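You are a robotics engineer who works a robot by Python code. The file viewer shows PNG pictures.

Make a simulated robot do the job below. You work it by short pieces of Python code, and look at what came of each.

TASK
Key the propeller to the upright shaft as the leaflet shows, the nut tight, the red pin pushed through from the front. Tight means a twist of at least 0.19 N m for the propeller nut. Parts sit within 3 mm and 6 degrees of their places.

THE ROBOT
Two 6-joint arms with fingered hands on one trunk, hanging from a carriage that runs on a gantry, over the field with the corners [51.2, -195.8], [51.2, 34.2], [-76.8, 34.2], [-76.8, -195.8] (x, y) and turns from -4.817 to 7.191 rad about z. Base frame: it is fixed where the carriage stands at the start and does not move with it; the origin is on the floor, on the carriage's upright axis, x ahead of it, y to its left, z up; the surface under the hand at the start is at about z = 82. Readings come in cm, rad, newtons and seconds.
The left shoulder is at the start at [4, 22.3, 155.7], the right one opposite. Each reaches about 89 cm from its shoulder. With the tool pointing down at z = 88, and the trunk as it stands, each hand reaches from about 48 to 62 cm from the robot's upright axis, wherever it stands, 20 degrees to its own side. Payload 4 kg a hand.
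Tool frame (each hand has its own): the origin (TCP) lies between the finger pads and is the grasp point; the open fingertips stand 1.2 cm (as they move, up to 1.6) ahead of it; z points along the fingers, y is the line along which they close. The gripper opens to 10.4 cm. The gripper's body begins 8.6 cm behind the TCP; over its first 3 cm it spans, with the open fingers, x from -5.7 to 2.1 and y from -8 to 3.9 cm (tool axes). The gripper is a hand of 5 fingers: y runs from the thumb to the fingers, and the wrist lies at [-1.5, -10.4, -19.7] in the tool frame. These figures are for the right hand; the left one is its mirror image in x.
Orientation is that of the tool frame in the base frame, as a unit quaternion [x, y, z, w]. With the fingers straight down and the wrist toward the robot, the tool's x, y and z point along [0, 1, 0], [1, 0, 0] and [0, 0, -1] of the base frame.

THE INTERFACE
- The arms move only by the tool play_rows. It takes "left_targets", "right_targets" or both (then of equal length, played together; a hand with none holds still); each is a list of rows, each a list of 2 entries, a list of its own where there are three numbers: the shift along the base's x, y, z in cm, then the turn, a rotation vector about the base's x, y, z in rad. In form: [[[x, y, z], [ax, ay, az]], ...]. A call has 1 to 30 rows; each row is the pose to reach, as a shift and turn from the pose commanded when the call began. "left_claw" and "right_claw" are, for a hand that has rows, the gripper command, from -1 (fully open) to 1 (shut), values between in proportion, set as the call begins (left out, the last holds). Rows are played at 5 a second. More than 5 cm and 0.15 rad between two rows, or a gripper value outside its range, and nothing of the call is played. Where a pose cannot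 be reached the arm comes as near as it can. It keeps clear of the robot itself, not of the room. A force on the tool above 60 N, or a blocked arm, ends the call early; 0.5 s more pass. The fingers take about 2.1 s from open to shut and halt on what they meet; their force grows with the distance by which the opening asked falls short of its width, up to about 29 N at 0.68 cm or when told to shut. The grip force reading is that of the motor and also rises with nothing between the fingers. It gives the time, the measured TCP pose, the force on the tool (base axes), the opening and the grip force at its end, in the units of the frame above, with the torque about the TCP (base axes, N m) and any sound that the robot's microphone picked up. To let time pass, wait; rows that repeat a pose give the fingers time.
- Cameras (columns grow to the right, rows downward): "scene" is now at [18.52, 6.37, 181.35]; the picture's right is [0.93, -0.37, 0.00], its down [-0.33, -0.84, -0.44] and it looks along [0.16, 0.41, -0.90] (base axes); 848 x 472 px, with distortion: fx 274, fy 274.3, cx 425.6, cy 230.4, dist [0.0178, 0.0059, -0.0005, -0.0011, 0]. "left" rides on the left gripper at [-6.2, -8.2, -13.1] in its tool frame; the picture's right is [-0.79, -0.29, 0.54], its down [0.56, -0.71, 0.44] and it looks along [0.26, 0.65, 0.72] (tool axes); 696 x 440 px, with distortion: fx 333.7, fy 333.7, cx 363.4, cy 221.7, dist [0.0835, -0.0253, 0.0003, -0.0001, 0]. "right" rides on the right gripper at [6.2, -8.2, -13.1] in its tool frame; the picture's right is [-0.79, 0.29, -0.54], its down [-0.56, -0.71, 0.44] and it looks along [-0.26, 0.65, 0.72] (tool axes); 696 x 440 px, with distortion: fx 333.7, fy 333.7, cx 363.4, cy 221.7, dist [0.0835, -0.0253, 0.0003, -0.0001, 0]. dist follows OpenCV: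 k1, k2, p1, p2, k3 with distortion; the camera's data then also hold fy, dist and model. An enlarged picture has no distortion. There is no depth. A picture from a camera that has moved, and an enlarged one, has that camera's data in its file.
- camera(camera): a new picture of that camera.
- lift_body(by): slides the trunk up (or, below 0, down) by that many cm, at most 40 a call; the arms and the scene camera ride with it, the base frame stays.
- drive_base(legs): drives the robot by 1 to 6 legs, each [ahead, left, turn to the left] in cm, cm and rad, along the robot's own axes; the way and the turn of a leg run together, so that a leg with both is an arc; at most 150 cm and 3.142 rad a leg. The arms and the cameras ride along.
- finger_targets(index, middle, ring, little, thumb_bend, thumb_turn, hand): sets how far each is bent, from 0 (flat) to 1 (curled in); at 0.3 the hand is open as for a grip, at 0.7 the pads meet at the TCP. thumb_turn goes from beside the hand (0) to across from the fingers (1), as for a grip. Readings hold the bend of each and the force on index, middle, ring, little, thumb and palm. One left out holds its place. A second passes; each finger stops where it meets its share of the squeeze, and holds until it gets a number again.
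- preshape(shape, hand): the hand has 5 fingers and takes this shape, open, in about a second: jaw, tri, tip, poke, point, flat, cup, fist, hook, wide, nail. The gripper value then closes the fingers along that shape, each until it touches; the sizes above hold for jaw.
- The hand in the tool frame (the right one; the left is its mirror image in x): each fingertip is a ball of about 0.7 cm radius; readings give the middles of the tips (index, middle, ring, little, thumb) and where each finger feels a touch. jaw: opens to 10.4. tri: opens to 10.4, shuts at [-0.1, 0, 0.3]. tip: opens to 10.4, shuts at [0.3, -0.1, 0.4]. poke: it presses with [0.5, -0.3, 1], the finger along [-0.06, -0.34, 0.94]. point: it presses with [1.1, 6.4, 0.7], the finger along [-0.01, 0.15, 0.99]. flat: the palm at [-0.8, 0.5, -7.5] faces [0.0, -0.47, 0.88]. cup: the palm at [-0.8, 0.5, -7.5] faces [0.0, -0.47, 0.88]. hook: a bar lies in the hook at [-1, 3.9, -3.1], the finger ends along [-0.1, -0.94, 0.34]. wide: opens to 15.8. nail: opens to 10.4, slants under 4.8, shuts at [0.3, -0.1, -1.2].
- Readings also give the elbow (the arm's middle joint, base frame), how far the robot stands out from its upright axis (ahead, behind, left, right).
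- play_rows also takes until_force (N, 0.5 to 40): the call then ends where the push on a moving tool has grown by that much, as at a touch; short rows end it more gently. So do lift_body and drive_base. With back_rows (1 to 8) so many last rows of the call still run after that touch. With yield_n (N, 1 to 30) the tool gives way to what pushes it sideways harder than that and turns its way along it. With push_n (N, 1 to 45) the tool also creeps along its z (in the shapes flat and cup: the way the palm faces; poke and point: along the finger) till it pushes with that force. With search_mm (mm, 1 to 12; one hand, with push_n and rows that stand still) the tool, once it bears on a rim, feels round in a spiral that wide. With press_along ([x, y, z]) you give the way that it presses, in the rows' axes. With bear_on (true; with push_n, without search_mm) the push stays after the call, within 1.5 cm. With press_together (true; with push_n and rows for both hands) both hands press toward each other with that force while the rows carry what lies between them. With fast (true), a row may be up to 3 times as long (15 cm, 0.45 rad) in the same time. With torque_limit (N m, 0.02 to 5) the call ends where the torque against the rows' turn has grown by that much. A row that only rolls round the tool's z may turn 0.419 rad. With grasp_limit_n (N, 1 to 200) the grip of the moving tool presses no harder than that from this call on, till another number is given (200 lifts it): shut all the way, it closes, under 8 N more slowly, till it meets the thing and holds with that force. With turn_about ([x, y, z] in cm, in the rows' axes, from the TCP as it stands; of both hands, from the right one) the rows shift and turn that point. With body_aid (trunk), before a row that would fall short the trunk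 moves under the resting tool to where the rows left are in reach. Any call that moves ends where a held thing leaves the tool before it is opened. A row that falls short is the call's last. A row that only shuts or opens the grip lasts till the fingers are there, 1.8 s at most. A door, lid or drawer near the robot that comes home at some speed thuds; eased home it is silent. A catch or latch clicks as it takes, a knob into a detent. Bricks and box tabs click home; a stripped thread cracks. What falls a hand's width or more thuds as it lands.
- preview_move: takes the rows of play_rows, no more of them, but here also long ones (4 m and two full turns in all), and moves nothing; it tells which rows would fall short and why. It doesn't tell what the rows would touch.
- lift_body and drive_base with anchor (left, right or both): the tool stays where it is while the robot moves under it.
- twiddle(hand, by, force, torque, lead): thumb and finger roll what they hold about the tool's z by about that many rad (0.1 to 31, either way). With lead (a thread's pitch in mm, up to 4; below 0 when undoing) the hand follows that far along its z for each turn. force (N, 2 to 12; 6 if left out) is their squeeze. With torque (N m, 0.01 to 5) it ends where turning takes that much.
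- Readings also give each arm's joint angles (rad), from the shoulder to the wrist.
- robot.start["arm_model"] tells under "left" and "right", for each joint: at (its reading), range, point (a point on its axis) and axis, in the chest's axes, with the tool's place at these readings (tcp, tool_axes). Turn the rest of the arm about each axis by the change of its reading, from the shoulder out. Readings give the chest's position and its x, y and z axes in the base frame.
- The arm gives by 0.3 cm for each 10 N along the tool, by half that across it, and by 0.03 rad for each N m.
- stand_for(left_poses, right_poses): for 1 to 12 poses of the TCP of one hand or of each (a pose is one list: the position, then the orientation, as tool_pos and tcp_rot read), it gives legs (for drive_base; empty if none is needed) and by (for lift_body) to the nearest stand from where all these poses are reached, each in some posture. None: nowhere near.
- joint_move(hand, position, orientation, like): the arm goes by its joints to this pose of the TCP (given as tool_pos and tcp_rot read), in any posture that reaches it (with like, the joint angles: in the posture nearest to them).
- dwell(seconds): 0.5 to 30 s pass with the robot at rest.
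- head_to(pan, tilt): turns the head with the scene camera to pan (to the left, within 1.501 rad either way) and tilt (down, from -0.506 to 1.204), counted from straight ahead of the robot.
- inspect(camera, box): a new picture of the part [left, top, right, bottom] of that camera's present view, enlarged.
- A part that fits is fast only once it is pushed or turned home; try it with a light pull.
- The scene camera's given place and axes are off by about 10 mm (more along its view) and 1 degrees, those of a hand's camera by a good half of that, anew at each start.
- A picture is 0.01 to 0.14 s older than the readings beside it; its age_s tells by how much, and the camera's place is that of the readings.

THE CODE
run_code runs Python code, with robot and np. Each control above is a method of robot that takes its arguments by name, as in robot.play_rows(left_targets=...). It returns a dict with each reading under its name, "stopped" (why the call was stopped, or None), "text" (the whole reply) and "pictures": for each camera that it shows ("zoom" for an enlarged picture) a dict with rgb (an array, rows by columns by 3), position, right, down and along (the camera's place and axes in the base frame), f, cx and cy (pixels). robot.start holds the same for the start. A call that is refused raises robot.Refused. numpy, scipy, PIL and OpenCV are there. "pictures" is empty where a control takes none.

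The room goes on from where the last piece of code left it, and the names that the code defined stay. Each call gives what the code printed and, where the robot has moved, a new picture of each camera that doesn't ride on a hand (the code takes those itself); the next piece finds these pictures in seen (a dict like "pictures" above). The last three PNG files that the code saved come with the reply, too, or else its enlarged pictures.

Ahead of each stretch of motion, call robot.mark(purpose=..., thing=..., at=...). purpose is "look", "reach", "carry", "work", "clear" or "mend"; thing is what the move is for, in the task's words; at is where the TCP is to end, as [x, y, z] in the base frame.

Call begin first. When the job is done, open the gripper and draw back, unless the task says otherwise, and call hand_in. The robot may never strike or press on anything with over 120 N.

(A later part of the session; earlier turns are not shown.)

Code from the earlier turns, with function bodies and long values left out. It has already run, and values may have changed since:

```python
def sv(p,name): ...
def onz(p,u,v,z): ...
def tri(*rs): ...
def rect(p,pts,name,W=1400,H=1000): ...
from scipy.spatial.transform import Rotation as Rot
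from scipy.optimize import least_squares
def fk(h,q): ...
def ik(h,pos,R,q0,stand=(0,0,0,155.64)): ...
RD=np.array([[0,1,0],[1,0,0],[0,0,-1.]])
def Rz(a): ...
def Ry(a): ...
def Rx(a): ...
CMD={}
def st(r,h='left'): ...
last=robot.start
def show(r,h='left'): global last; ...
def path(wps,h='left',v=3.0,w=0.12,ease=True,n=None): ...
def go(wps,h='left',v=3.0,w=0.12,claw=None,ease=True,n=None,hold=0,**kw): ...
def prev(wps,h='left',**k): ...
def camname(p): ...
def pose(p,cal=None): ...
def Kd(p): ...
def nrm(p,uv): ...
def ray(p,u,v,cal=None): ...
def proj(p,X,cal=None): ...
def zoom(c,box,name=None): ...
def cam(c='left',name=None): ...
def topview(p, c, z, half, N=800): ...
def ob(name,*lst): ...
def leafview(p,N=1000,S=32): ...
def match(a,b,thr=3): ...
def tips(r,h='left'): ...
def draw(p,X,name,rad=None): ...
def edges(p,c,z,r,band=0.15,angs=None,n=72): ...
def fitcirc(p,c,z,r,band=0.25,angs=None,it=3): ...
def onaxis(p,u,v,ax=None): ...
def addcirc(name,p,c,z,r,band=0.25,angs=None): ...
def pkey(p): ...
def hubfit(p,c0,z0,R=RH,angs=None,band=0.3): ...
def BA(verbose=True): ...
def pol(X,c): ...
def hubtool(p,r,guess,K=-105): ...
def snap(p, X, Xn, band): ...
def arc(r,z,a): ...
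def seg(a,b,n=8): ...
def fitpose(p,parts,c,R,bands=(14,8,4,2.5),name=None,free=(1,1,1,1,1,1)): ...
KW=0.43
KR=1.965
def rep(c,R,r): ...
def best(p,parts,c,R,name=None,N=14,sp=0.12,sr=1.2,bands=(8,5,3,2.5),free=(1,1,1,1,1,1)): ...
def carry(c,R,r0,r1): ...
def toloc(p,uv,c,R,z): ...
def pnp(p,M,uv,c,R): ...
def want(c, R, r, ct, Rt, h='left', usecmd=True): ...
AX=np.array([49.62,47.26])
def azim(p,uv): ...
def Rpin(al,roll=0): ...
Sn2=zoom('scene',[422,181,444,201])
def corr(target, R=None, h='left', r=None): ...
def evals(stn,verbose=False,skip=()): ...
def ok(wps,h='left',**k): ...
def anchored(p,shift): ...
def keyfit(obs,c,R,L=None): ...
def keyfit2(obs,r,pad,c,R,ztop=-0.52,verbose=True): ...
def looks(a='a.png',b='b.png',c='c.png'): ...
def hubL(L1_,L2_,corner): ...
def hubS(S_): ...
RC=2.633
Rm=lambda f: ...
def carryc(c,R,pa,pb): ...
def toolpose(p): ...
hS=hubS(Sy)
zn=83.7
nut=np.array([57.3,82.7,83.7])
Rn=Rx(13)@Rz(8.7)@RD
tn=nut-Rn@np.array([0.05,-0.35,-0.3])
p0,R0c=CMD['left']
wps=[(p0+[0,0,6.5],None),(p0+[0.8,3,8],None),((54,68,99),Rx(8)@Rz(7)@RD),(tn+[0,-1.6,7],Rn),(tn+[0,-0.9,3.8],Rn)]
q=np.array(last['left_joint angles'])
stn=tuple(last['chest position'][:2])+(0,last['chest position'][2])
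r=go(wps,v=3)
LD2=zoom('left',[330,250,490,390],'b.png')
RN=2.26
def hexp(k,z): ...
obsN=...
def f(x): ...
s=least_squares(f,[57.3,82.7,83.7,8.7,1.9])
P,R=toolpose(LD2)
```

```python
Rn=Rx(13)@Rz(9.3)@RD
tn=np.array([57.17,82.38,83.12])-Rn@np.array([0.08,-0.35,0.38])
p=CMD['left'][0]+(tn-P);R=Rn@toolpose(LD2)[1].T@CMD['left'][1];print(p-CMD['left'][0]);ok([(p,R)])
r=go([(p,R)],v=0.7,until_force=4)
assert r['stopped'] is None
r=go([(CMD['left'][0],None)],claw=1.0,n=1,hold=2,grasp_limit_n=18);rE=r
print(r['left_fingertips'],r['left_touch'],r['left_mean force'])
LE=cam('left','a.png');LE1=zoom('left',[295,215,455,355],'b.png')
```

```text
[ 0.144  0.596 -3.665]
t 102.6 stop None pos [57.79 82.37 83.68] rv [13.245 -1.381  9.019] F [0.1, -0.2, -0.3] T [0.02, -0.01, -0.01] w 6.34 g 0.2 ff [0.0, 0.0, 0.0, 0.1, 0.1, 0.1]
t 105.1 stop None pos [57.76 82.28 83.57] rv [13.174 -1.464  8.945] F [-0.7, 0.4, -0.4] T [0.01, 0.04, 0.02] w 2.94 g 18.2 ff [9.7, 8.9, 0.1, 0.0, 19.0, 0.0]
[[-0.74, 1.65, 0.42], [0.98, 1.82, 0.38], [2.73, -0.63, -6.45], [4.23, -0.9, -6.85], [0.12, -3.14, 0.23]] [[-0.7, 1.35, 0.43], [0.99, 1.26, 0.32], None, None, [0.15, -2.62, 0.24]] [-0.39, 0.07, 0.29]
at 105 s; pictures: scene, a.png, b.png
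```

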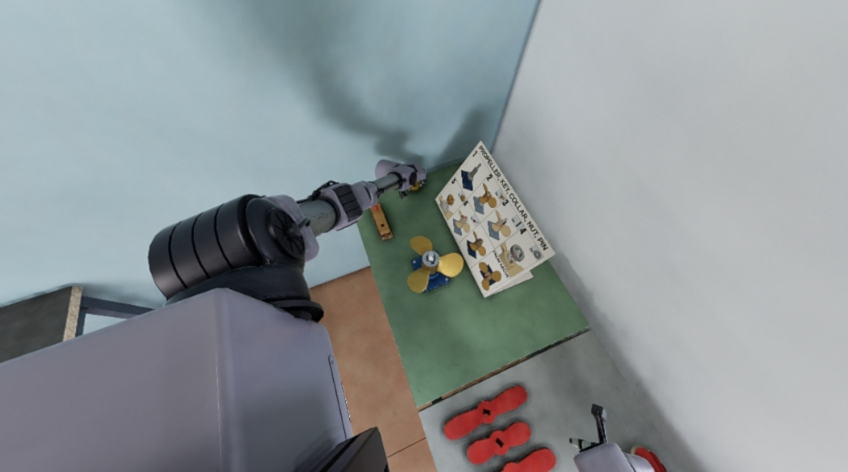

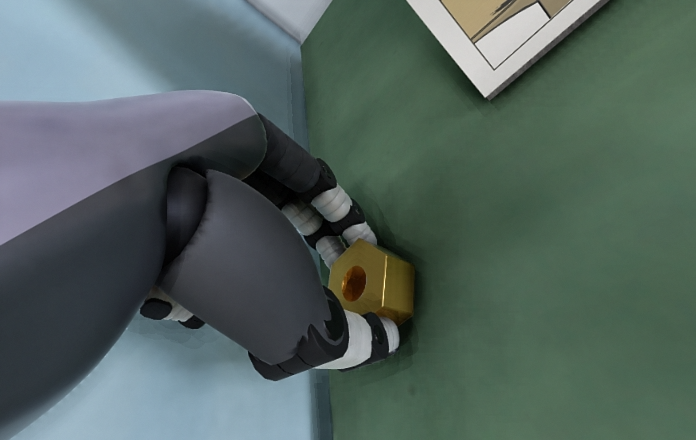

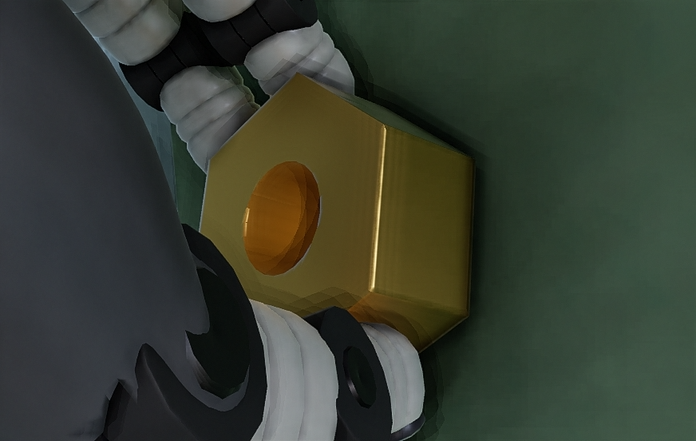

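```python
RN=2.28;HN=1.98
def nutfit(p,obs,c,R):
    M=np.array([hexp(k,-b*HN) for k,b,uv in obs]);uv=np.array([o[2] for o in obs],float)
    s=least_squares(lambda x:(proj(p,c+x[3:]+M@(Rot.from_rotvec(x[:3]).as_matrix()@R).T)-uv).ravel(),np.zeros(6));print('res',np.round(s.fun,1))
    return c+s.x[3:],Rot.from_rotvec(s.x[:3]).as_matrix()@R
cE,RE=nutfit(LE1,[(0,0,(210,161)),(-1,0,(299,71)),(-2,0,(385,124)),(-3,0,(372,292)),(-2,1,(473,159)),(-3,1,(469,317))],np.array([57.17,82.38,83.95]),Rz(9.3))
P,R=toolpose(LE1);print(cE,R.T@(cE-P),np.degrees(Rot.from_matrix(RE).as_rotvec()))
NT=R.T@(cE-P);NR=R.T@RE
q=np.array(last['left_joint angles']);stn=(19.4,14.9,0,148.76)
for a in (60,45,30,0,-30,-60,-90,-120):
    Rn_=Rz(a);Rt=Rn_@NR.T;pt=np.r_[AX,101.5]-Rt@NT
    q,e,pts=ik('left',pt,Rt,[-0.53,0.1,0,2.25,-0.18,-1.1,0.46] if a==60 else q,stn);print(a,q,round(e,2),pts[3],pts[5])
```

```text
res [-0.3 -1.3 -1.4  1.8 -0.3  0.1 -0.1 -0.4  2.4  0.8 -0.2 -0.9]
[57.24  82.373 83.961] [ 0.256 -0.496 -0.433] [0.045 0.477 9.448]
60 [-0.289 -0.228  0.     1.98  -0.897 -1.429  0.888] 0.0 [ 16.74   29.429 115.76 ] [ 46.833  36.402 120.132]
45 [-0.37  -0.214  0.     2.056 -0.799 -1.264  0.669] 0.0 [ 14.062  29.888 116.308] [ 44.117  37.494 120.133]
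30 [-0.441 -0.167  0.     2.129 -0.64  -1.139  0.437] 0.0 [ 11.634  31.47  116.783] [ 41.776  39.252 120.133]
0 [-0.558  0.055  0.     2.249 -0.187 -1.005  0.01 ] 0.0 [  7.762  39.088 118.008] [ 38.823  44.249 120.133]
-30 [-0.647  0.434  0.     2.293  0.322 -0.877 -0.314] 0.0 [  7.003  51.678 122.014] [ 38.763  50.053 120.132]
-60 [-0.659  0.817  0.     2.259  0.902 -0.763 -0.777] 0.0 [ 11.371  62.291 128.278] [ 41.614  55.109 120.131]
-90 [-0.489  0.927  0.     2.147  1.406 -1.033 -1.403] 0.0 [ 16.362  64.736 129.113] [ 46.611  58.062 120.129]
-120 [-0.237  0.759  0.     2.01   1.457 -1.61  -1.829] 0.0 [ 20.483  60.88  123.77 ] [ 52.415  58.121 120.128]
at 105 s; pictures: none, as the robot has not moved
```

```python
def wantp(pic,c,R,ct,Rt):
    P,Rh=toolpose(pic);D=Rt@R.T;Pn=np.array(ct)-D@(c-P)
    return CMD['left'][0]+(Pn-P),D@CMD['left'][1]
p,R=wantp(LE1,cE,RE,np.r_[AX+[0.0,0.05],102.4],Rz(18));print(p)
p0,R0c=CMD['left']
wps=[(p0+[0,-0.8,3.5],None),((56,75,96),None),((52,57,103),R),(p+[0.3,3,0.7],R),(p,R)]
ok(wps,v=2.6)
robot.mark(purpose='carry',thing='propeller nut',at=[float(p[0]),float(p[1]),101])
r=go(wps,v=2.6);rF=r
LF=cam('left','a.png');LF1=zoom('left',[315,215,505,365],'b.png')
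S=cam('scene');uv=proj(S,np.r_[AX,99])[0];SF=zoom('scene',[uv[0]-14,uv[1]-11,uv[0]+14,uv[1]+15],'c.png')
```

```text
[ 50.186  47.484 101.987]
t 110.2 stop None pos [ 50.06  47.3  102.  ] rv [13.297 -0.571 17.865] F [0.8, 0.0, -1.6] T [-0.01, 0.0, 0.0] w 2.8 g 18.1 ff [9.2, 8.9, 0.1, 0.1, 18.1, 0.0]
at 110 s; pictures: scene, a.png, b.png, c.png
```

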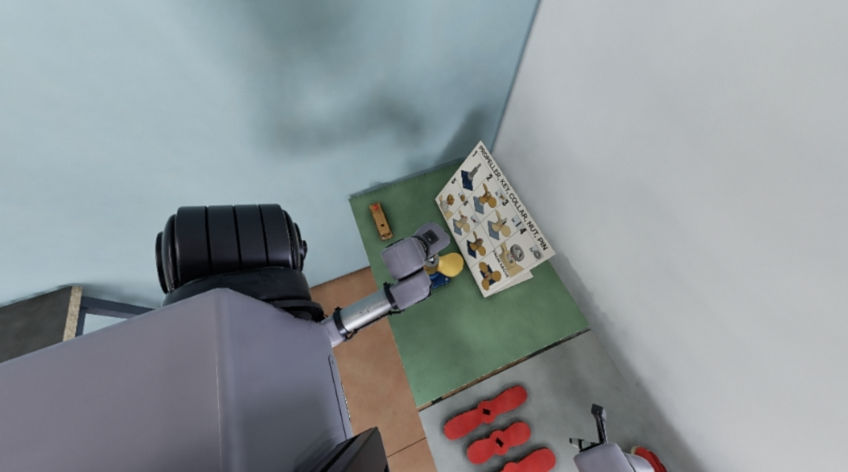

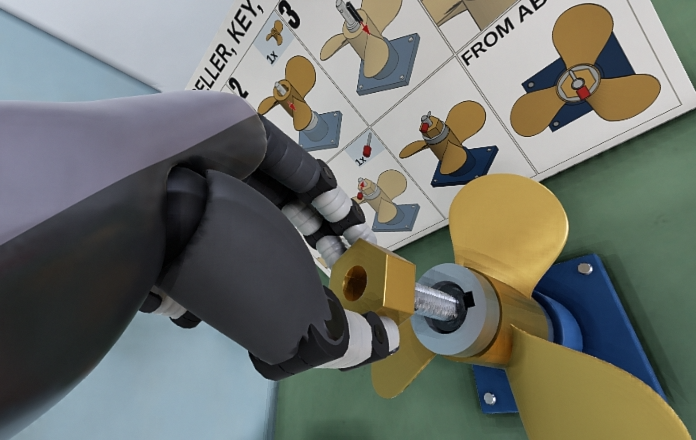

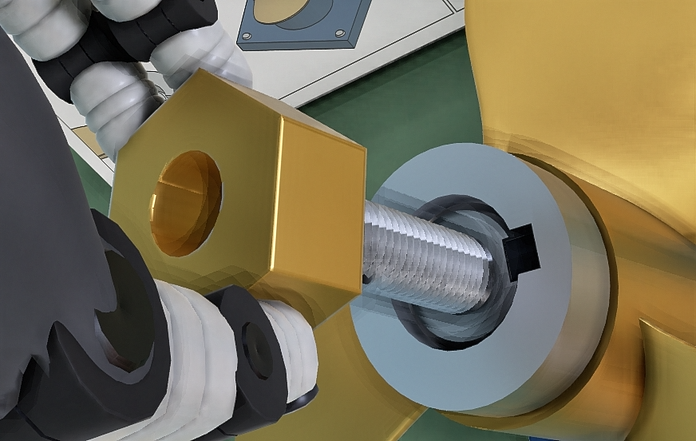

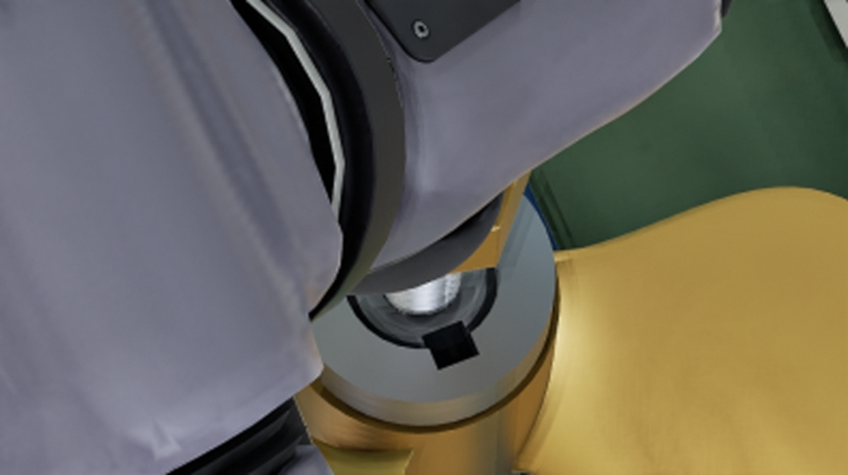

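```python
cF,RF=nutfit(LF1,[(0,0,(117,153)),(-1,0,(199,68)),(-2,0,(281,116)),(-3,0,(272,270)),(-2,1,(366,149)),(-3,1,(361,295))],*carryc(cE,RE,LE1,LF1))
P,R=toolpose(LF1);print(cF,R.T@(cF-P),np.degrees(Rot.from_matrix(RF).as_rotvec()))
nutparts=[seg(hexp(k,0),hexp(k-1,0),10) for k in (1,0,-1)]+[seg(hexp(-2,-HN),hexp(-3,-HN),10),seg(hexp(-2,0),hexp(-2,-HN),10),seg(hexp(-3,-HN),hexp(-4,-HN)*0.5+hexp(-3,-HN)*0.5,6),arc(0.84,0,np.arange(0,360,10))]
cF2,RF2=best(LF1,nutparts,cF,RF,'b.png',N=5,sp=0.03,sr=0.4,bands=(4,3,2.5));print(cF2,np.degrees(Rot.from_matrix(RF2).as_rotvec()))
colp3=[arc(RC,0,np.r_[np.arange(-150,125,4)]),arc(1.54,0,np.arange(235,340,5)),arc(1.54,0,np.arange(22,110,5)),seg((KR,-KW,0),(KR,KW,0)),seg((1.48,KW,0),(KR,KW,0),5),seg((1.48,-KW,0),(KR,-KW,0),5)]
c=onz(LF1,535,245,95.33)+[0,KR,0]
kF,_=best(LF1,colp3,c,Rz(-90),'a.png',N=8,sp=0.05,sr=0.5,bands=(6,4,2.5),free=(0,0,1,1,1,1));print(c,kF)
print('rel',cF+RF@[0,0,-HN]-kF,cF2+RF2@[0,0,-HN]-kF)
print('scene',[onz(SF,*uv,cF[2]-HN)-hS for uv in [(496,267)]],cF+RF@hexp(-2,-HN)-kF)
```

```text
res [-0.2 -0.7  0.   1.5  0.7 -1.1 -0.6  0.7 -0.3  0.   0.4 -0.4]
[ 49.508  47.452 102.416] [ 0.246 -0.5   -0.402] [ 0.348  0.287 19.29 ]
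score 0.73 med 0.24
[ 49.55   47.464 102.417] [ 0.055 -0.27  18.477]
score 0.93 med 0.24
[49.696 47.391 95.33 ] [49.701 47.372 95.335]
rel [-0.204  0.09   5.101] [-0.142  0.095  5.102]
scene [array([ 0.609, -2.076,  6.436])] [ 0.549 -2.062  5.086]
at 110 s; pictures: b.png, a.png
```

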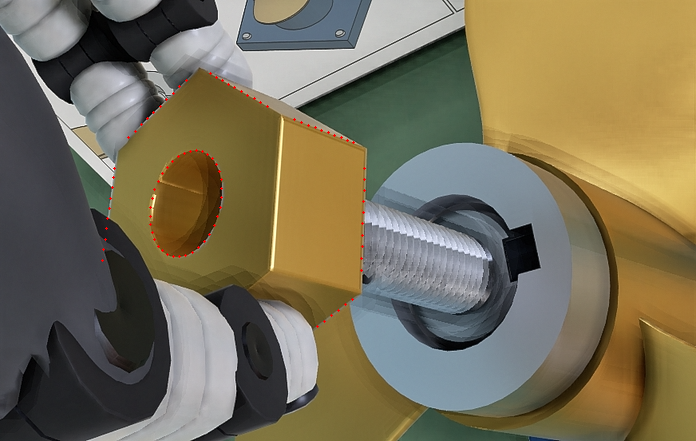

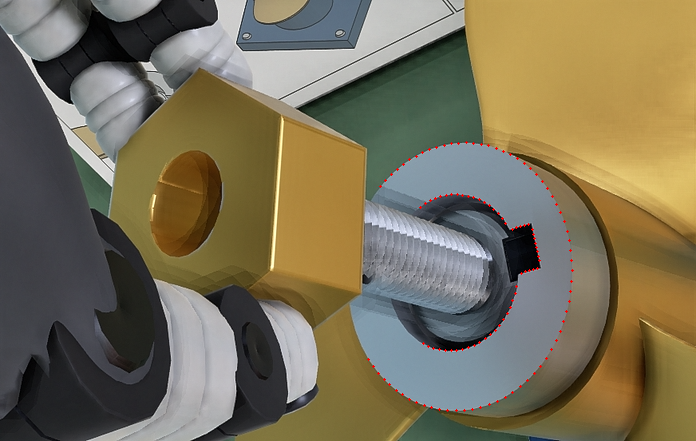

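```python
p0,R0c=CMD['left']
r=go([(p0+[0.15,-0.09,-0.4],None),(p0+[0.15,-0.09,-2.6],None)],v=0.18,ease=False,until_force=4);rG=r
print(r['text'].split('\n')[-3:])
LG1=zoom('left',[315,215,505,365],'a.png')
def relnut(pic,cprev,Rprev,pprev,name=None):
    c,R=carryc(cprev,Rprev,pprev,pic)
    c,R=best(pic,nutparts,c,R,name,N=5,sp=0.03,sr=0.4,bands=(5,3,2.5))
    k,_=best(pic,[arc(RC,0,np.r_[np.arange(-100,100,4)]),seg((KR,-KW,0),(KR,KW,0)),seg((1.48,KW,0),(KR,KW,0),5),seg((1.48,-KW,0),(KR,-KW,0),5)],kF,Rz(-90),N=12,sp=0.12,sr=0.3,bands=(10,6,4,2.5),free=(0,0,1,1,1,1))
    print('nut bottom rel',c+R@[0,0,-HN]-k,'rv',np.degrees(Rot.from_matrix(R).as_rotvec()),'k',k);return c,R,k
cG,RG,kG=relnut(LG1,cF2,RF2,LF1,'b.png')
```

```text
t 113.5 stop None pos [50.25 47.28 99.33] rv [13.216 -0.653 17.866] F [0.2, -0.2, -1.9] T [-0.03, 0.02, 0.0] w 2.8 g 18.0 ff [9.2, 9.1, 0.0, 0.1, 18.2, 0.1]
['chest position: [19.36, 14.91, 148.77]', 'chest axes: [[1.0, 0.0, -0.0001], [0.0, 1.0, -0.0001], [0.0001, 0.0001, 1.0]]', 'head pan, tilt: [1.194, 1.117]']
score 0.7 med 0.26
score 0.9 med 0.22
nut bottom rel [ 0.013 -0.065  2.518] rv [ 0.077 -0.293 18.637] k [49.679 47.271 95.39 ]
at 114 s; pictures: scene, a.png, b.png
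```

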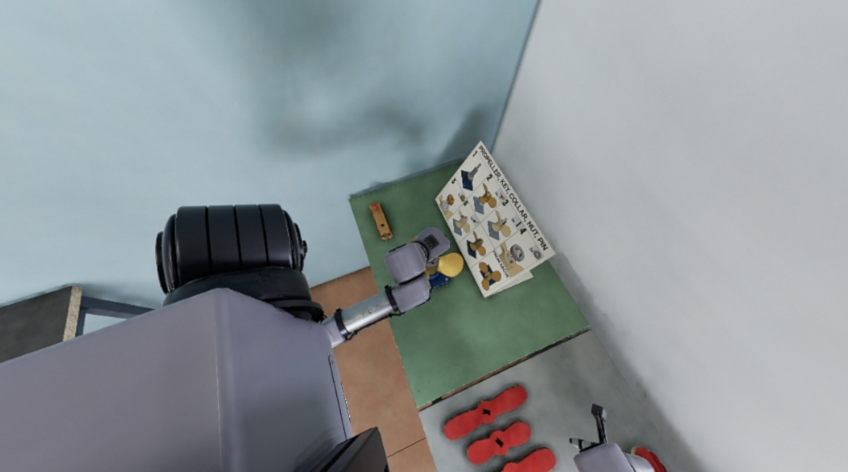

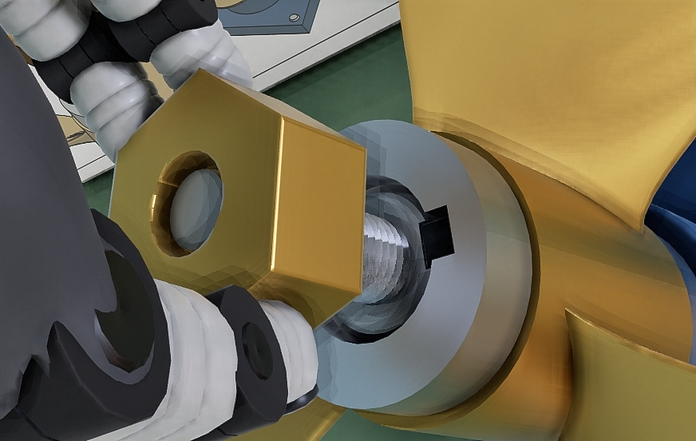

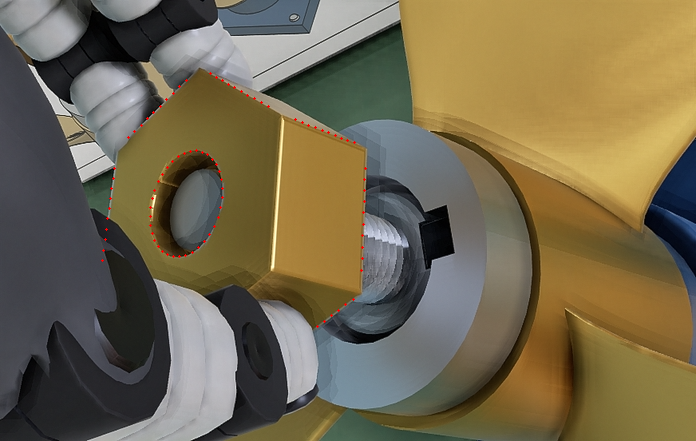

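```python
p0,R0c=CMD['left']
r=go([(p0+[0,0.03,-2.7],None)],v=0.18,ease=False,until_force=4);rH=r
print(r['text'].split('\n')[-3:],r['left_touch'])
LH1=zoom('left',[315,215,505,365],'a.png')
cH,RH_,kH=relnut(LH1,cG,RG,LG1)
```

```text
t 116.5 stop stopped in row 12 (left hand): the force on the tool changed by as much as was asked; the commanded pose now lies on the row's line, as far along as the tool got pos [50.36 47.34 97.82] rv [13.288 -0.571 17.772] F [-0.4, 0.1, -2.5] T [-0.02, 0.03, 0.01] w 2.81 g 18.2 ff [9.1, 9.3, 0.0, 0.1, 18.6, 0.1]
['chest axes: [[1.0, -0.0001, -0.0001], [0.0001, 1.0, 0.0], [0.0001, 0.0, 1.0]]', 'head pan, tilt: [1.194, 1.117]', "stopped in row 12 (left hand): the force on the tool changed by as much as was asked; the commanded pose now lies on the row's line, as far along as the tool got"] [[-0.71, 1.33, 0.37], [0.99, 1.36, 0.33], None, None, [-0.01, -2.64, 0.31]]
score 0.58 med 0.4
score 0.85 med 0.23
nut bottom rel [-0.035 -0.089  0.952] rv [-1.221  0.128 18.106] k [49.644 47.307 95.374]
at 116 s; pictures: scene, a.png
```

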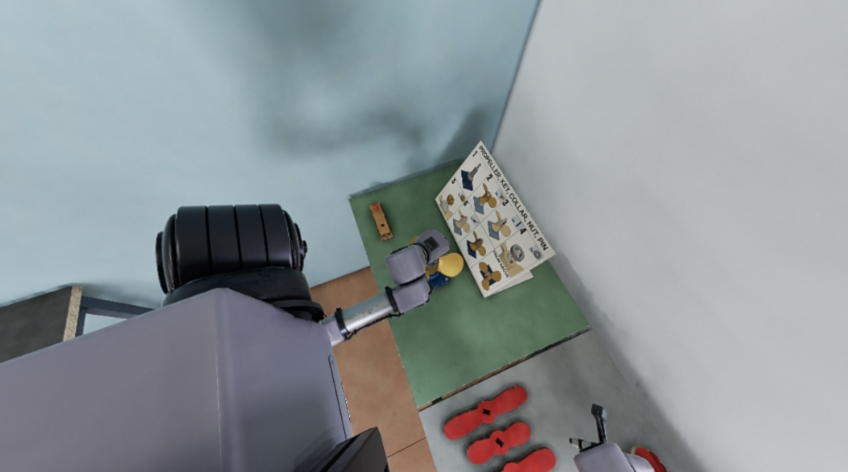

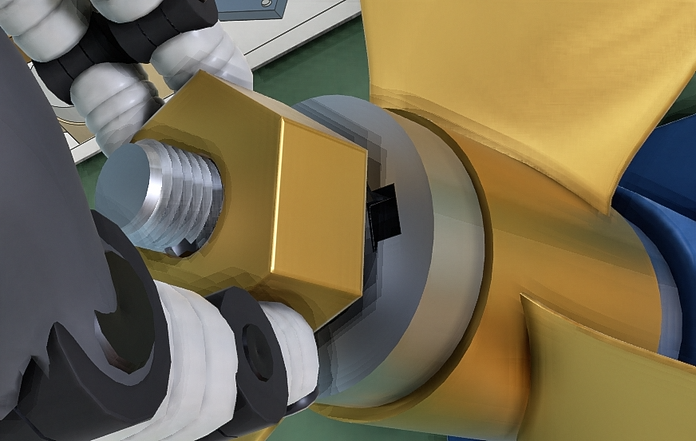

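```python
P,Rh=toolpose(LH1)
axis=np.array([kH[0],kH[1]]);ntop=kH[2]+0.97+HN
Rw=Rz(25)@RD
tw=np.r_[axis,0]-Rw@np.array([-0.3,-0.35,0]);tw[2]=ntop-0.55
off=CMD['left'][0]-P;print(tw,off)
off=np.array([off[0],off[1],0])*0
robot.mark(purpose='work',thing='propeller nut',at=tw.tolist())
p0,R0c=CMD['left']
r=go([(p0+[0,0,0.15],None)],claw=-0.15,n=1,hold=1)
LI1=zoom('left',[315,215,505,365],'a.png')
ok([(tw+[0,0,3.4],Rw)])
r=go([(p0+[0,0,1.6],None),(tw+[0,0,3.4],Rw)],v=1.2,w=0.08)
r=robot.preshape(shape='tip',hand='left');show(r)
LI2=zoom('left',[330,230,520,380],'b.png')
k,_=best(LI2,[arc(RC,0,np.r_[np.arange(-60,60,3)])],kH,Rz(-90),N=8,sp=0.1,sr=0,bands=(10,6,4,2.5),free=(0,0,0,1,1,0));print(k)
print(fitcirc(LI2,k,99.47,0.65,0.25),toolpose(LI2)[0])
```

```text
[49.834 47.727 97.774] [ 0.19   0.013 -0.01 ]
t 117.3 stop None pos [50.35 47.38 97.98] rv [13.297 -0.734 17.865] F [0.2, -0.7, -0.5] T [-0.01, -0.01, -0.02] w 3.48 g 0.0 ff [0.0, 0.1, 0.0, 0.1, 0.3, 0.1]
t 119.3 stop None pos [ 49.91  47.67 101.15] rv [ 0.163  0.    25.163] F [0.4, 0.4, 0.1] T [-0.01, -0.06, 0.0] w 5.98 g 0.1 ff [0.0, 0.0, 0.0, 0.0, 0.0, 0.1]
t 120.2 stop None pos [ 49.91  47.66 101.15] rv [ 0.245 -0.082 25.163] F [0.6, 0.0, 0.4] T [-0.01, 0.02, 0.0] w 10.4 g 0.0 ff [0.0, 0.1, 0.0, 0.0, 0.0, 0.0]
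score 0.87 med 0.25
[49.509 47.177 95.374]
(array([49.475, 47.117]), np.float64(0.726291347067496), 0.009194891934555027, 68) [ 49.633  47.647 100.969]
at 120 s; pictures: scene, a.png, b.png
```

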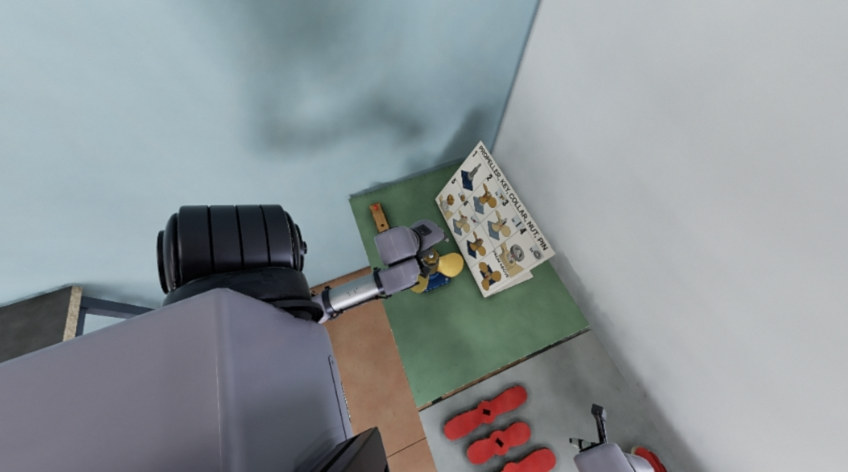

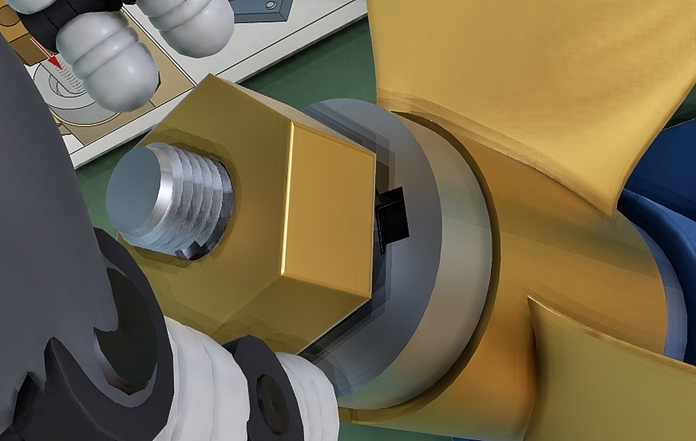

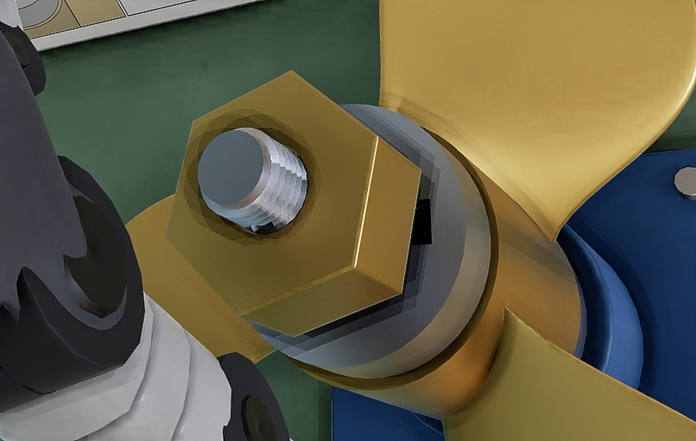

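```python
r=go([(CMD['left'][0]+[0.0,0.03,-3.25],None)],v=0.7,claw=-0.08,until_force=4)
assert r['stopped'] is None
LJ0=zoom('left',[290,205,480,355],'a.png')
r=robot.twiddle(hand='left',by=3.0,force=6,torque=0.12,lead=2.0);show(r);print(r['text'])
LJ1=zoom('left',[290,205,480,355],'b.png')
```

```text
t 122.1 stop None pos [49.91 47.68 97.81] rv [ 0.245 -0.082 25.163] F [0.1, 0.7, -0.4] T [-0.02, 0.02, 0.0] w 5.58 g 0.1 ff [0.0, 0.0, 0.0, 0.0, 0.1, 0.0]
t 140.2 stop None pos [49.59 47.34 97.91] rv [  0.327   0.    -27.168] F [0.8, -0.2, -1.0] T [0.0, -0.04, -0.03] w 4.53 g 0.1 ff [0.0, 0.0, 0.0, 0.0, 0.1, 0.0]
time: 140.2
left_tool_pos: [49.59, 47.34, 97.91]
left_tcp_rot: [0.853, 0.521, 0.002, -0.002]
left_contact_force: [0.8, -0.2, -1.0]
left_mean force: [0.06, -0.29, 0.28]
left_ft_torque: [0.0, -0.04, -0.03]
left_gripper_width: 4.53
left_grasp_force: 0.1
left_shape: tip
left_bend: [0.53, 0.93, 0.95, 0.96, 0.52, 1.0]
left_finger forces: [0.0, 0.0, 0.0, 0.0, 0.1, 0.0]
left_fingertips: [[-0.77, 2.86, 0.42], [0.97, -0.37, -4.76], [2.61, -0.67, -5.54], [4.17, -1.07, -6.12], [0.0, -3.01, 0.36]]
left_joint angles: [-0.593, 0.552, 0.0, 2.182, 0.576, -0.881, -0.216]
left_elbow: [9.62, 55.23, 122.81]
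right_tool_pos: [66.21, -9.06, 100.88]
right_tcp_rot: [0.906, 0.423, -0.002, 0.0]
right_contact_force: [0.1, 0.0, -1.0]
right_mean force: [0.1, 0.08, 0.12]
right_ft_torque: [0.0, -0.01, 0.0]
right_gripper_width: 10.37
right_grasp_force: 0.0
right_shape: jaw
right_bend: [0.3, 0.3, 0.3, 0.3, 0.3, 0.98]
right_finger forces: [0.0, 0.0, 0.1, 0.0, 0.0, 0.0]
right_fingertips: [[1.09, 5.86, 0.44], [-1.05, 5.93, 0.36], [-3.15, 5.87, 0.01], [-5.49, 5.48, -1.83], [0.0, -5.86, 0.21]]
right_joint angles: [0.012, 0.072, 0.0, 1.939, 2.803, 1.452, -2.473]
right_elbow: [26.89, -9.81, 114.61]
trunk travel left (down, up): [-66.1, 13.9]
robot x, y, heading: [19.42, 14.84, -0.001]
stands out: [53.2, 16.9, 47.7, 32.8]
chest position: [19.36, 14.91, 148.77]
chest axes: [[1.0, 0.0, 0.0], [0.0, 1.0, 0.0], [0.0, 0.0, 1.0]]
head pan, tilt: [1.194, 1.117]
fingers rolled: 3.002
strokes: 3
at 140 s; pictures: scene, a.png, b.png
```

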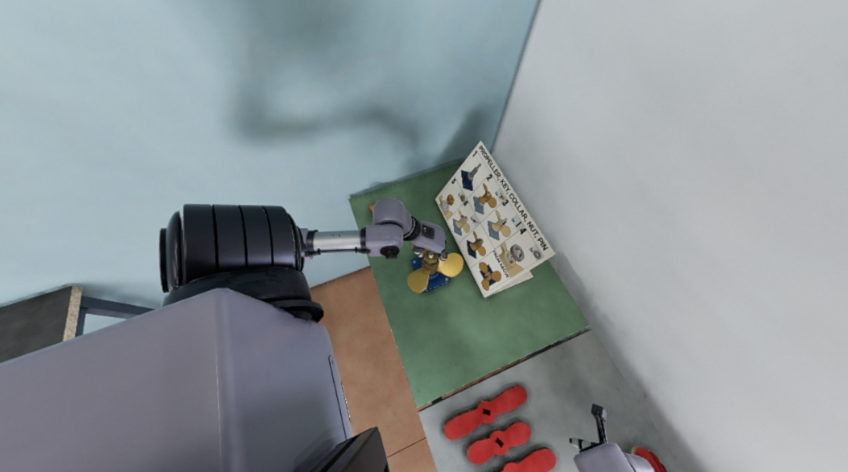

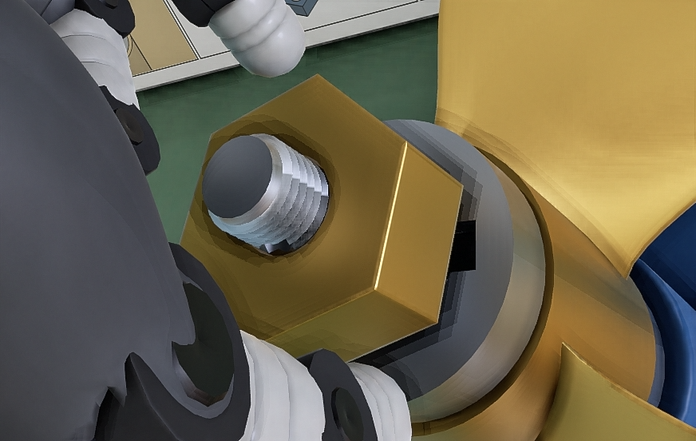

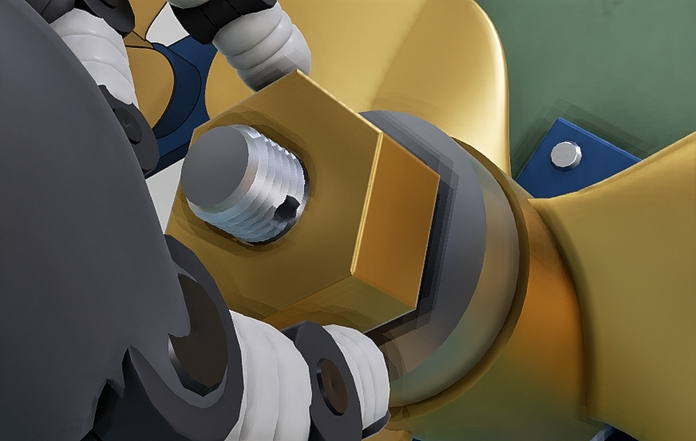

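```python
def nutstate(pic,c0,yaw0,name=None):
    parts=[seg(hexp(k,0),hexp(k-1,0),10) for k in (0,-1,-2,-3)]+[seg(hexp(-2,-HN),hexp(-3,-HN),10),seg(hexp(-2,0),hexp(-2,-HN),10),seg(hexp(-3,0),hexp(-3,-HN),10)]
    c,R=best(pic,parts,c0,Rz(yaw0),name,N=8,sp=0.05,sr=1.0,bands=(6,4,2.5),free=(0,0,1,1,1,1));return c,np.degrees(np.arctan2(R[1,0],R[0,0]))
def nutq(pic,corners,top,name=None):
    P,Rh=toolpose(pic);y=np.degrees(np.arctan2(Rh[1,1],Rh[0,1]))
    s=least_squares(lambda x:np.concatenate([proj(pic,x[:3]+Rz(x[3])@hexp(k,-b*HN))[0]-uv for k,b,uv in corners]),np.r_[AX,98,y])
    c,yaw=nutstate(pic,s.x[:3],s.x[3],name)
    t=onaxis(pic,*top,c[:2]);print('nut',c,yaw,'stud top above nut top',t[2]-c[2],'tool',Rh.T@(c-P));return c,yaw
nutq(LJ0,[(0,0,(212,134)),(-1,0,(318,74)),(-2,0,(406,141)),(-3,0,(376,289)),(-2,1,(463,185)),(-3,1,(438,323))],(237,177))
nutq(LJ1,[(0,0,(193,129)),(-1,0,(298,70)),(-2,0,(383,132)),(-3,0,(353,276)),(-2,1,(439,174)),(-3,1,(416,309))],(215,167),'a.png')
```

```text
score 0.76 med 0.22
nut [49.665 47.249 98.181] 18.274957561265328 stud top above nut top 1.2539193191046394 tool [-0.292 -0.202 -0.289]
score 0.7 med 0.22
nut [49.752 47.212 97.997] -33.332458958614794 stud top above nut top 1.379322733194968 tool [ 0.014  0.217 -0.146]
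at 140 s; pictures: a.png
```

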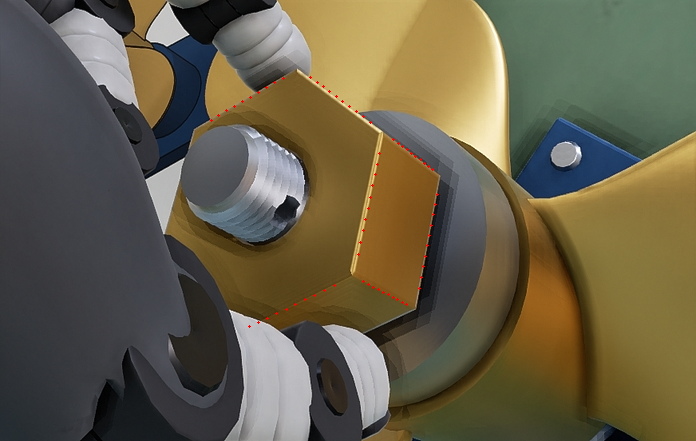

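```python
CMD['left']=st(last)
P,Rh=toolpose(LJ1);dxy=np.array([49.752,47.212])-P[:2];print(dxy)
def rollrows(deg,n,pre=0,shift=(0,0,0),post=0):
    t=np.arange(1,n+1)/n;t=0.5*t+0.5*(0.5-0.5*np.cos(np.pi*t))
    z=-CMD['left'][1][:,2]
    rows=[[list(map(float,shift)),[0,0,0]]]*pre+[[list(map(float,shift)),(z*np.radians(deg)*a).tolist()] for a in t]
    return rows+[rows[-1]]*post
def roll(deg,n,pre=0,shift=(0,0,0),post=0,**kw):
    rows=rollrows(deg,n,pre,shift,post)
    r=robot.play_rows(left_targets=rows,**kw)
    if r['stopped'] is None: CMD['left']=(CMD['left'][0]+rows[-1][0],Rot.from_rotvec(rows[-1][1]).as_matrix()@CMD['left'][1])
    else: CMD['left']=st(r)
    show(r);return r
def grip(F,hold=0): return go([(CMD['left'][0],None)],claw=1.0,n=1,hold=hold,grasp_limit_n=F)
print(robot.preview_move(left_targets=rollrows(60,4))['text'])
print(robot.preview_move(left_targets=rollrows(-60,4))['text'])
r=roll(60,5,pre=2,shift=(dxy[0],dxy[1],-0.45),left_claw=-0.1)
LK0=zoom('left',[290,205,480,355],'a.png')
r=grip(8);print(r['left_touch'])
r=roll(-120,9,torque_limit=0.13)
LK1=zoom('left',[290,205,480,355],'b.png');print(r['left_touch'],r['left_joint angles'],r['left_elbow'])
```

```text
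[ 0.201 -0.087]
every row is in reach
left fingertips at the last pose, as now bent (base frame): [[52.5, 48.2, 97.5], [48.8, 47.8, 102.6], [47.6, 49.0, 103.4], [46.5, 50.2, 104.1], [47.1, 45.6, 97.6]]
every row is in reach
left fingertips at the last pose, as now bent (base frame): [[49.0, 44.3, 97.5], [50.6, 47.7, 102.6], [52.2, 48.1, 103.4], [53.8, 48.4, 104.1], [49.5, 50.2, 97.6]]
t 142.2 stop None pos [49.86 47.22 97.67] rv [ 0.493 -0.329 33.026] F [-0.4, 0.3, 0.1] T [-0.06, 0.01, 0.02] w 5.61 g 0.0 ff [0.1, 0.0, 0.0, 0.0, 0.0, 0.0]
t 143.9 stop None pos [49.89 47.2  97.64] rv [ 0.493 -0.329 33.126] F [1.6, -0.3, 0.5] T [0.01, -0.05, 0.05] w 3.43 g 7.8 ff [7.8, 0.1, 0.0, 0.1, 7.0, 0.0]
[[-0.59, 1.67, 0.33], None, None, None, [0.02, -2.18, 0.22]]
t 146.4 stop None pos [49.78 47.17 97.44] rv [  0.089  -0.089 -87.25 ] F [-2.0, -1.5, 0.2] T [0.0, -0.01, 0.03] w 3.44 g 7.9 ff [8.0, 0.0, 0.1, 0.0, 6.7, 0.0]
[[-0.69, 1.79, 0.37], None, None, None, [-0.19, -2.1, 0.31]] [-0.279, 0.661, 0.0, 1.977, 1.251, -1.429, -1.306] [18.91, 58.35, 121.89]
at 146 s; pictures: scene, a.png, b.png
```

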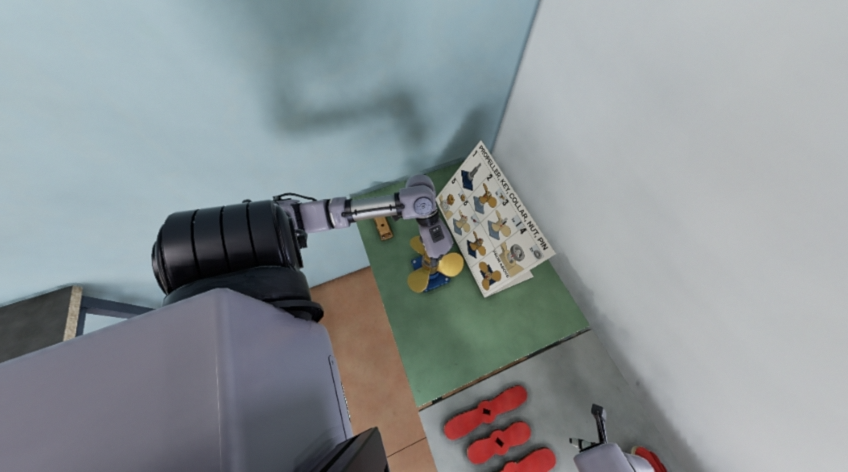

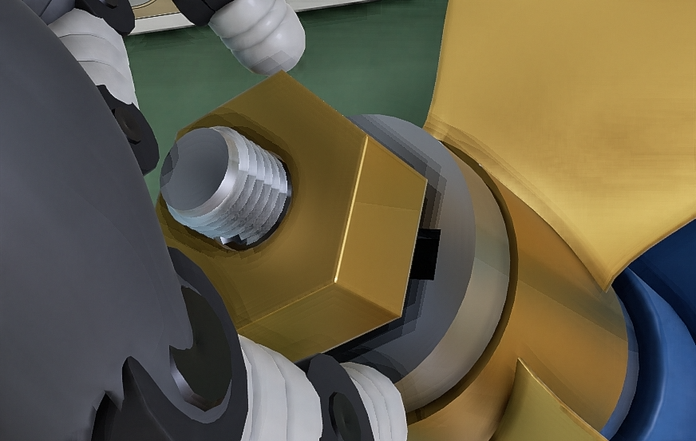

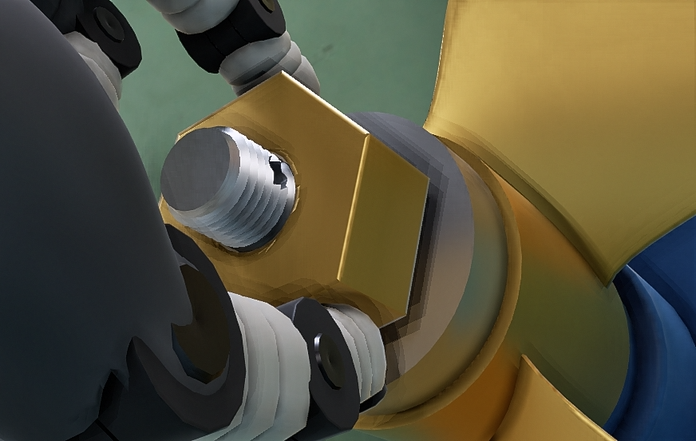

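```python
def cycle(dz=-0.07,deg=120):
    r=roll(deg,7,pre=3,shift=(0,0,dz),left_claw=-0.1)
    assert r['stopped'] is None
    r=grip(8)
    r=roll(-deg,9,torque_limit=0.13)
    return r
for i in range(5):
    r=cycle()
    if r['stopped']: break
LK2=zoom('left',[290,205,480,355],'a.png');print(i,r['left_touch'])
```

```text
t 149.9 stop None pos [49.96 47.15 97.45] rv [ 0.164 -0.164 32.871] F [0.2, 0.7, -0.1] T [0.03, -0.01, 0.01] w 5.89 g 0.0 ff [0.0, 0.0, 0.1, 0.0, 0.0, 0.1]
t 151.8 stop None pos [49.98 47.17 97.4 ] rv [ 0.247 -0.082 32.871] F [1.2, 1.2, 0.6] T [0.01, -0.04, 0.04] w 3.46 g 8.1 ff [7.6, 0.1, 0.0, 0.1, 5.9, 0.1]
t 154.0 stop None pos [49.65 47.09 97.37] rv [  0.089  -0.268 -86.907] F [-1.9, -1.9, -0.1] T [-0.08, -0.02, 0.05] w 3.38 g 7.8 ff [8.5, 0.0, 0.0, 0.0, 5.9, 0.0]
t 157.5 stop None pos [49.94 47.25 97.34] rv [ 0.164 -0.164 33.026] F [0.0, -0.1, 0.1] T [0.02, -0.03, 0.02] w 5.88 g 0.1 ff [0.0, 0.0, 0.0, 0.0, 0.0, 0.0]
t 159.4 stop None pos [49.98 47.25 97.31] rv [ 0.246 -0.082 33.026] F [1.4, 0.0, -0.3] T [0.0, 0.0, 0.05] w 3.38 g 7.2 ff [7.8, 0.1, 0.0, 0.0, 6.4, 0.0]
t 161.6 stop None pos [49.69 47.02 97.17] rv [  0.179  -0.179 -86.907] F [-2.8, -2.5, 1.2] T [-0.03, 0.04, 0.04] w 3.34 g 8.0 ff [8.7, 0.0, 0.1, 0.0, 6.7, 0.1]
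t 165.5 stop None pos [49.78 47.13 97.33] rv [ 0.246 -0.082 32.614] F [0.1, -0.2, -0.3] T [0.0, 0.02, 0.06] w 5.81 g 0.0 ff [0.0, 0.0, 0.1, 0.0, 0.1, 0.0]
t 167.0 stop None pos [49.89 47.16 97.23] rv [ 0.246 -0.246 32.77 ] F [2.0, 1.9, 0.0] T [-0.01, -0.04, 0.03] w 3.45 g 7.8 ff [7.0, 0.0, 0.0, 0.0, 4.8, 0.0]
t 169.3 stop None pos [49.8  47.   97.18] rv [ -0.089  -0.268 -87.021] F [-3.8, -1.2, 0.6] T [-0.04, 0.02, 0.06] w 3.35 g 8.0 ff [8.2, 0.0, 0.1, 0.0, 7.1, 0.0]
t 172.8 stop None pos [49.81 47.14 97.19] rv [ 0.329 -0.329 32.77 ] F [0.2, 0.6, 0.1] T [0.01, -0.01, 0.01] w 5.81 g 0.1 ff [0.1, 0.1, 0.1, 0.0, 0.0, 0.1]
t 174.3 stop None pos [49.9  47.26 97.24] rv [ 0.329 -0.329 32.77 ] F [2.2, 0.5, 0.7] T [-0.01, 0.02, 0.03] w 3.39 g 8.2 ff [7.3, 0.1, 0.1, 0.0, 5.2, 0.0]
t 176.7 stop None pos [49.69 46.93 97.14] rv [  0.268  -0.268 -87.365] F [-3.0, -2.0, 0.6] T [-0.04, 0.01, 0.09] w 3.35 g 8.1 ff [8.7, 0.0, 0.0, 0.1, 6.8, 0.1]
t 181.0 stop None pos [49.69 47.22 97.15] rv [ 0.164 -0.164 33.127] F [1.3, 0.7, 0.3] T [-0.02, -0.03, 0.0] w 5.87 g 0.0 ff [0.0, 0.1, 0.0, 0.0, 0.0, 0.0]
t 182.9 stop None pos [49.82 47.2  97.03] rv [ 0.329 -0.164 33.127] F [1.3, 0.5, -0.5] T [0.05, -0.04, 0.02] w 3.48 g 8.5 ff [8.0, 0.1, 0.0, 0.1, 6.4, 0.0]
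t 185.3 stop None pos [49.73 47.07 97.  ] rv [  0.089  -0.089 -87.136] F [-2.6, -1.5, 0.1] T [-0.03, 0.01, 0.03] w 3.47 g 7.7 ff [7.7, 0.1, 0.0, 0.0, 6.3, 0.0]
4 [[-0.71, 1.77, 0.42], None, None, None, [-0.03, -2.08, 0.26]]
at 185 s; pictures: scene, a.png
```

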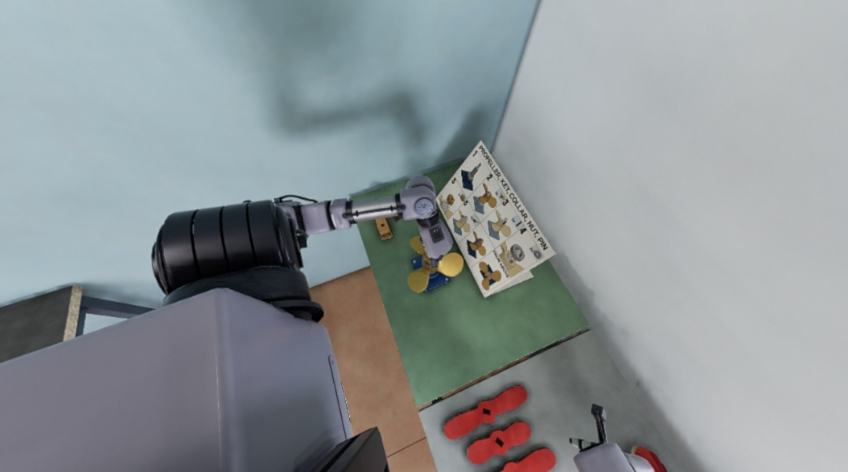

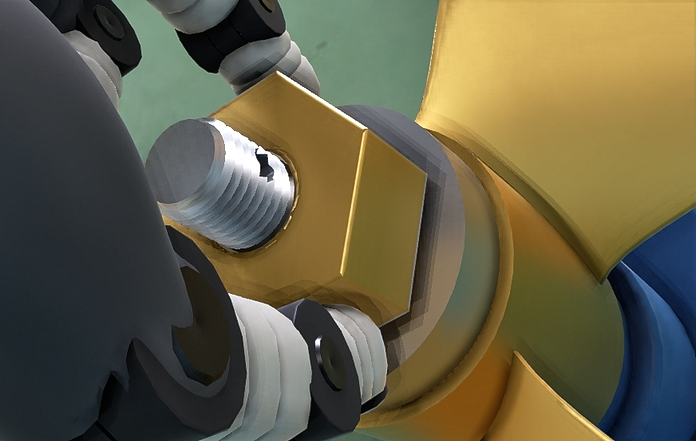

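```python
def gap(pic,corners,top,name=None):
    c,yaw=nutq(pic,corners,top)
    P,Rh=toolpose(pic);y=np.degrees(np.arctan2(Rh[1,1],Rh[0,1]))
    # height of the collar's top edge on the nut's axis
    best_=[]
    for g in np.arange(-0.2,0.9,0.02):
        M,T=arc(RC,0,y+np.arange(-140,-50,4));cc=c-[0,0,HN+g]
        e,n,okk=snap(pic,cc+M,cc+M+0.02*T,4);d=((proj(pic,cc+M)-e)*n).sum(1);best_.append((np.exp(-d[okk]**2/2).sum(),round(g,2)))
    print(sorted(best_)[::-1][:4]);return c,yaw
gap(LK1,[(0,0,(178,137)),(-1,0,(282,71)),(-2,0,(368,135)),(-3,0,(339,280)),(-2,1,(429,180)),(-3,1,(407,316))],(196,169))
gap(LK2,[(-1,0,(277,71)),(-2,0,(365,128)),(-3,0,(342,275)),(-2,1,(427,174)),(-3,1,(410,310))],(181,161))
```

```text
score 0.61 med 0.26
nut [49.654 47.115 98.046] -92.04021628911066 stud top above nut top 1.433841437619293 tool [ 0.076 -0.063 -0.631]
[(np.float64(19.565327668728248), np.float64(0.62)), (np.float64(18.963875978925387), np.float64(0.64)), (np.float64(17.095345123130084), np.float64(0.6)), (np.float64(16.446224537639793), np.float64(0.66))]
score 0.6 med 0.27
nut [49.727 47.335 97.777] -89.75087229628292 stud top above nut top 1.7690058706386367 tool [ 0.084 -0.042 -0.625]
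[(np.float64(19.449158251181807), np.float64(0.32)), (np.float64(18.85148856092457), np.float64(0.3)), (np.float64(17.03561690052751), np.float64(0.34)), (np.float64(15.841183645613), np.float64(0.28))]
at 185 s; pictures: none, as the robot has not moved
```

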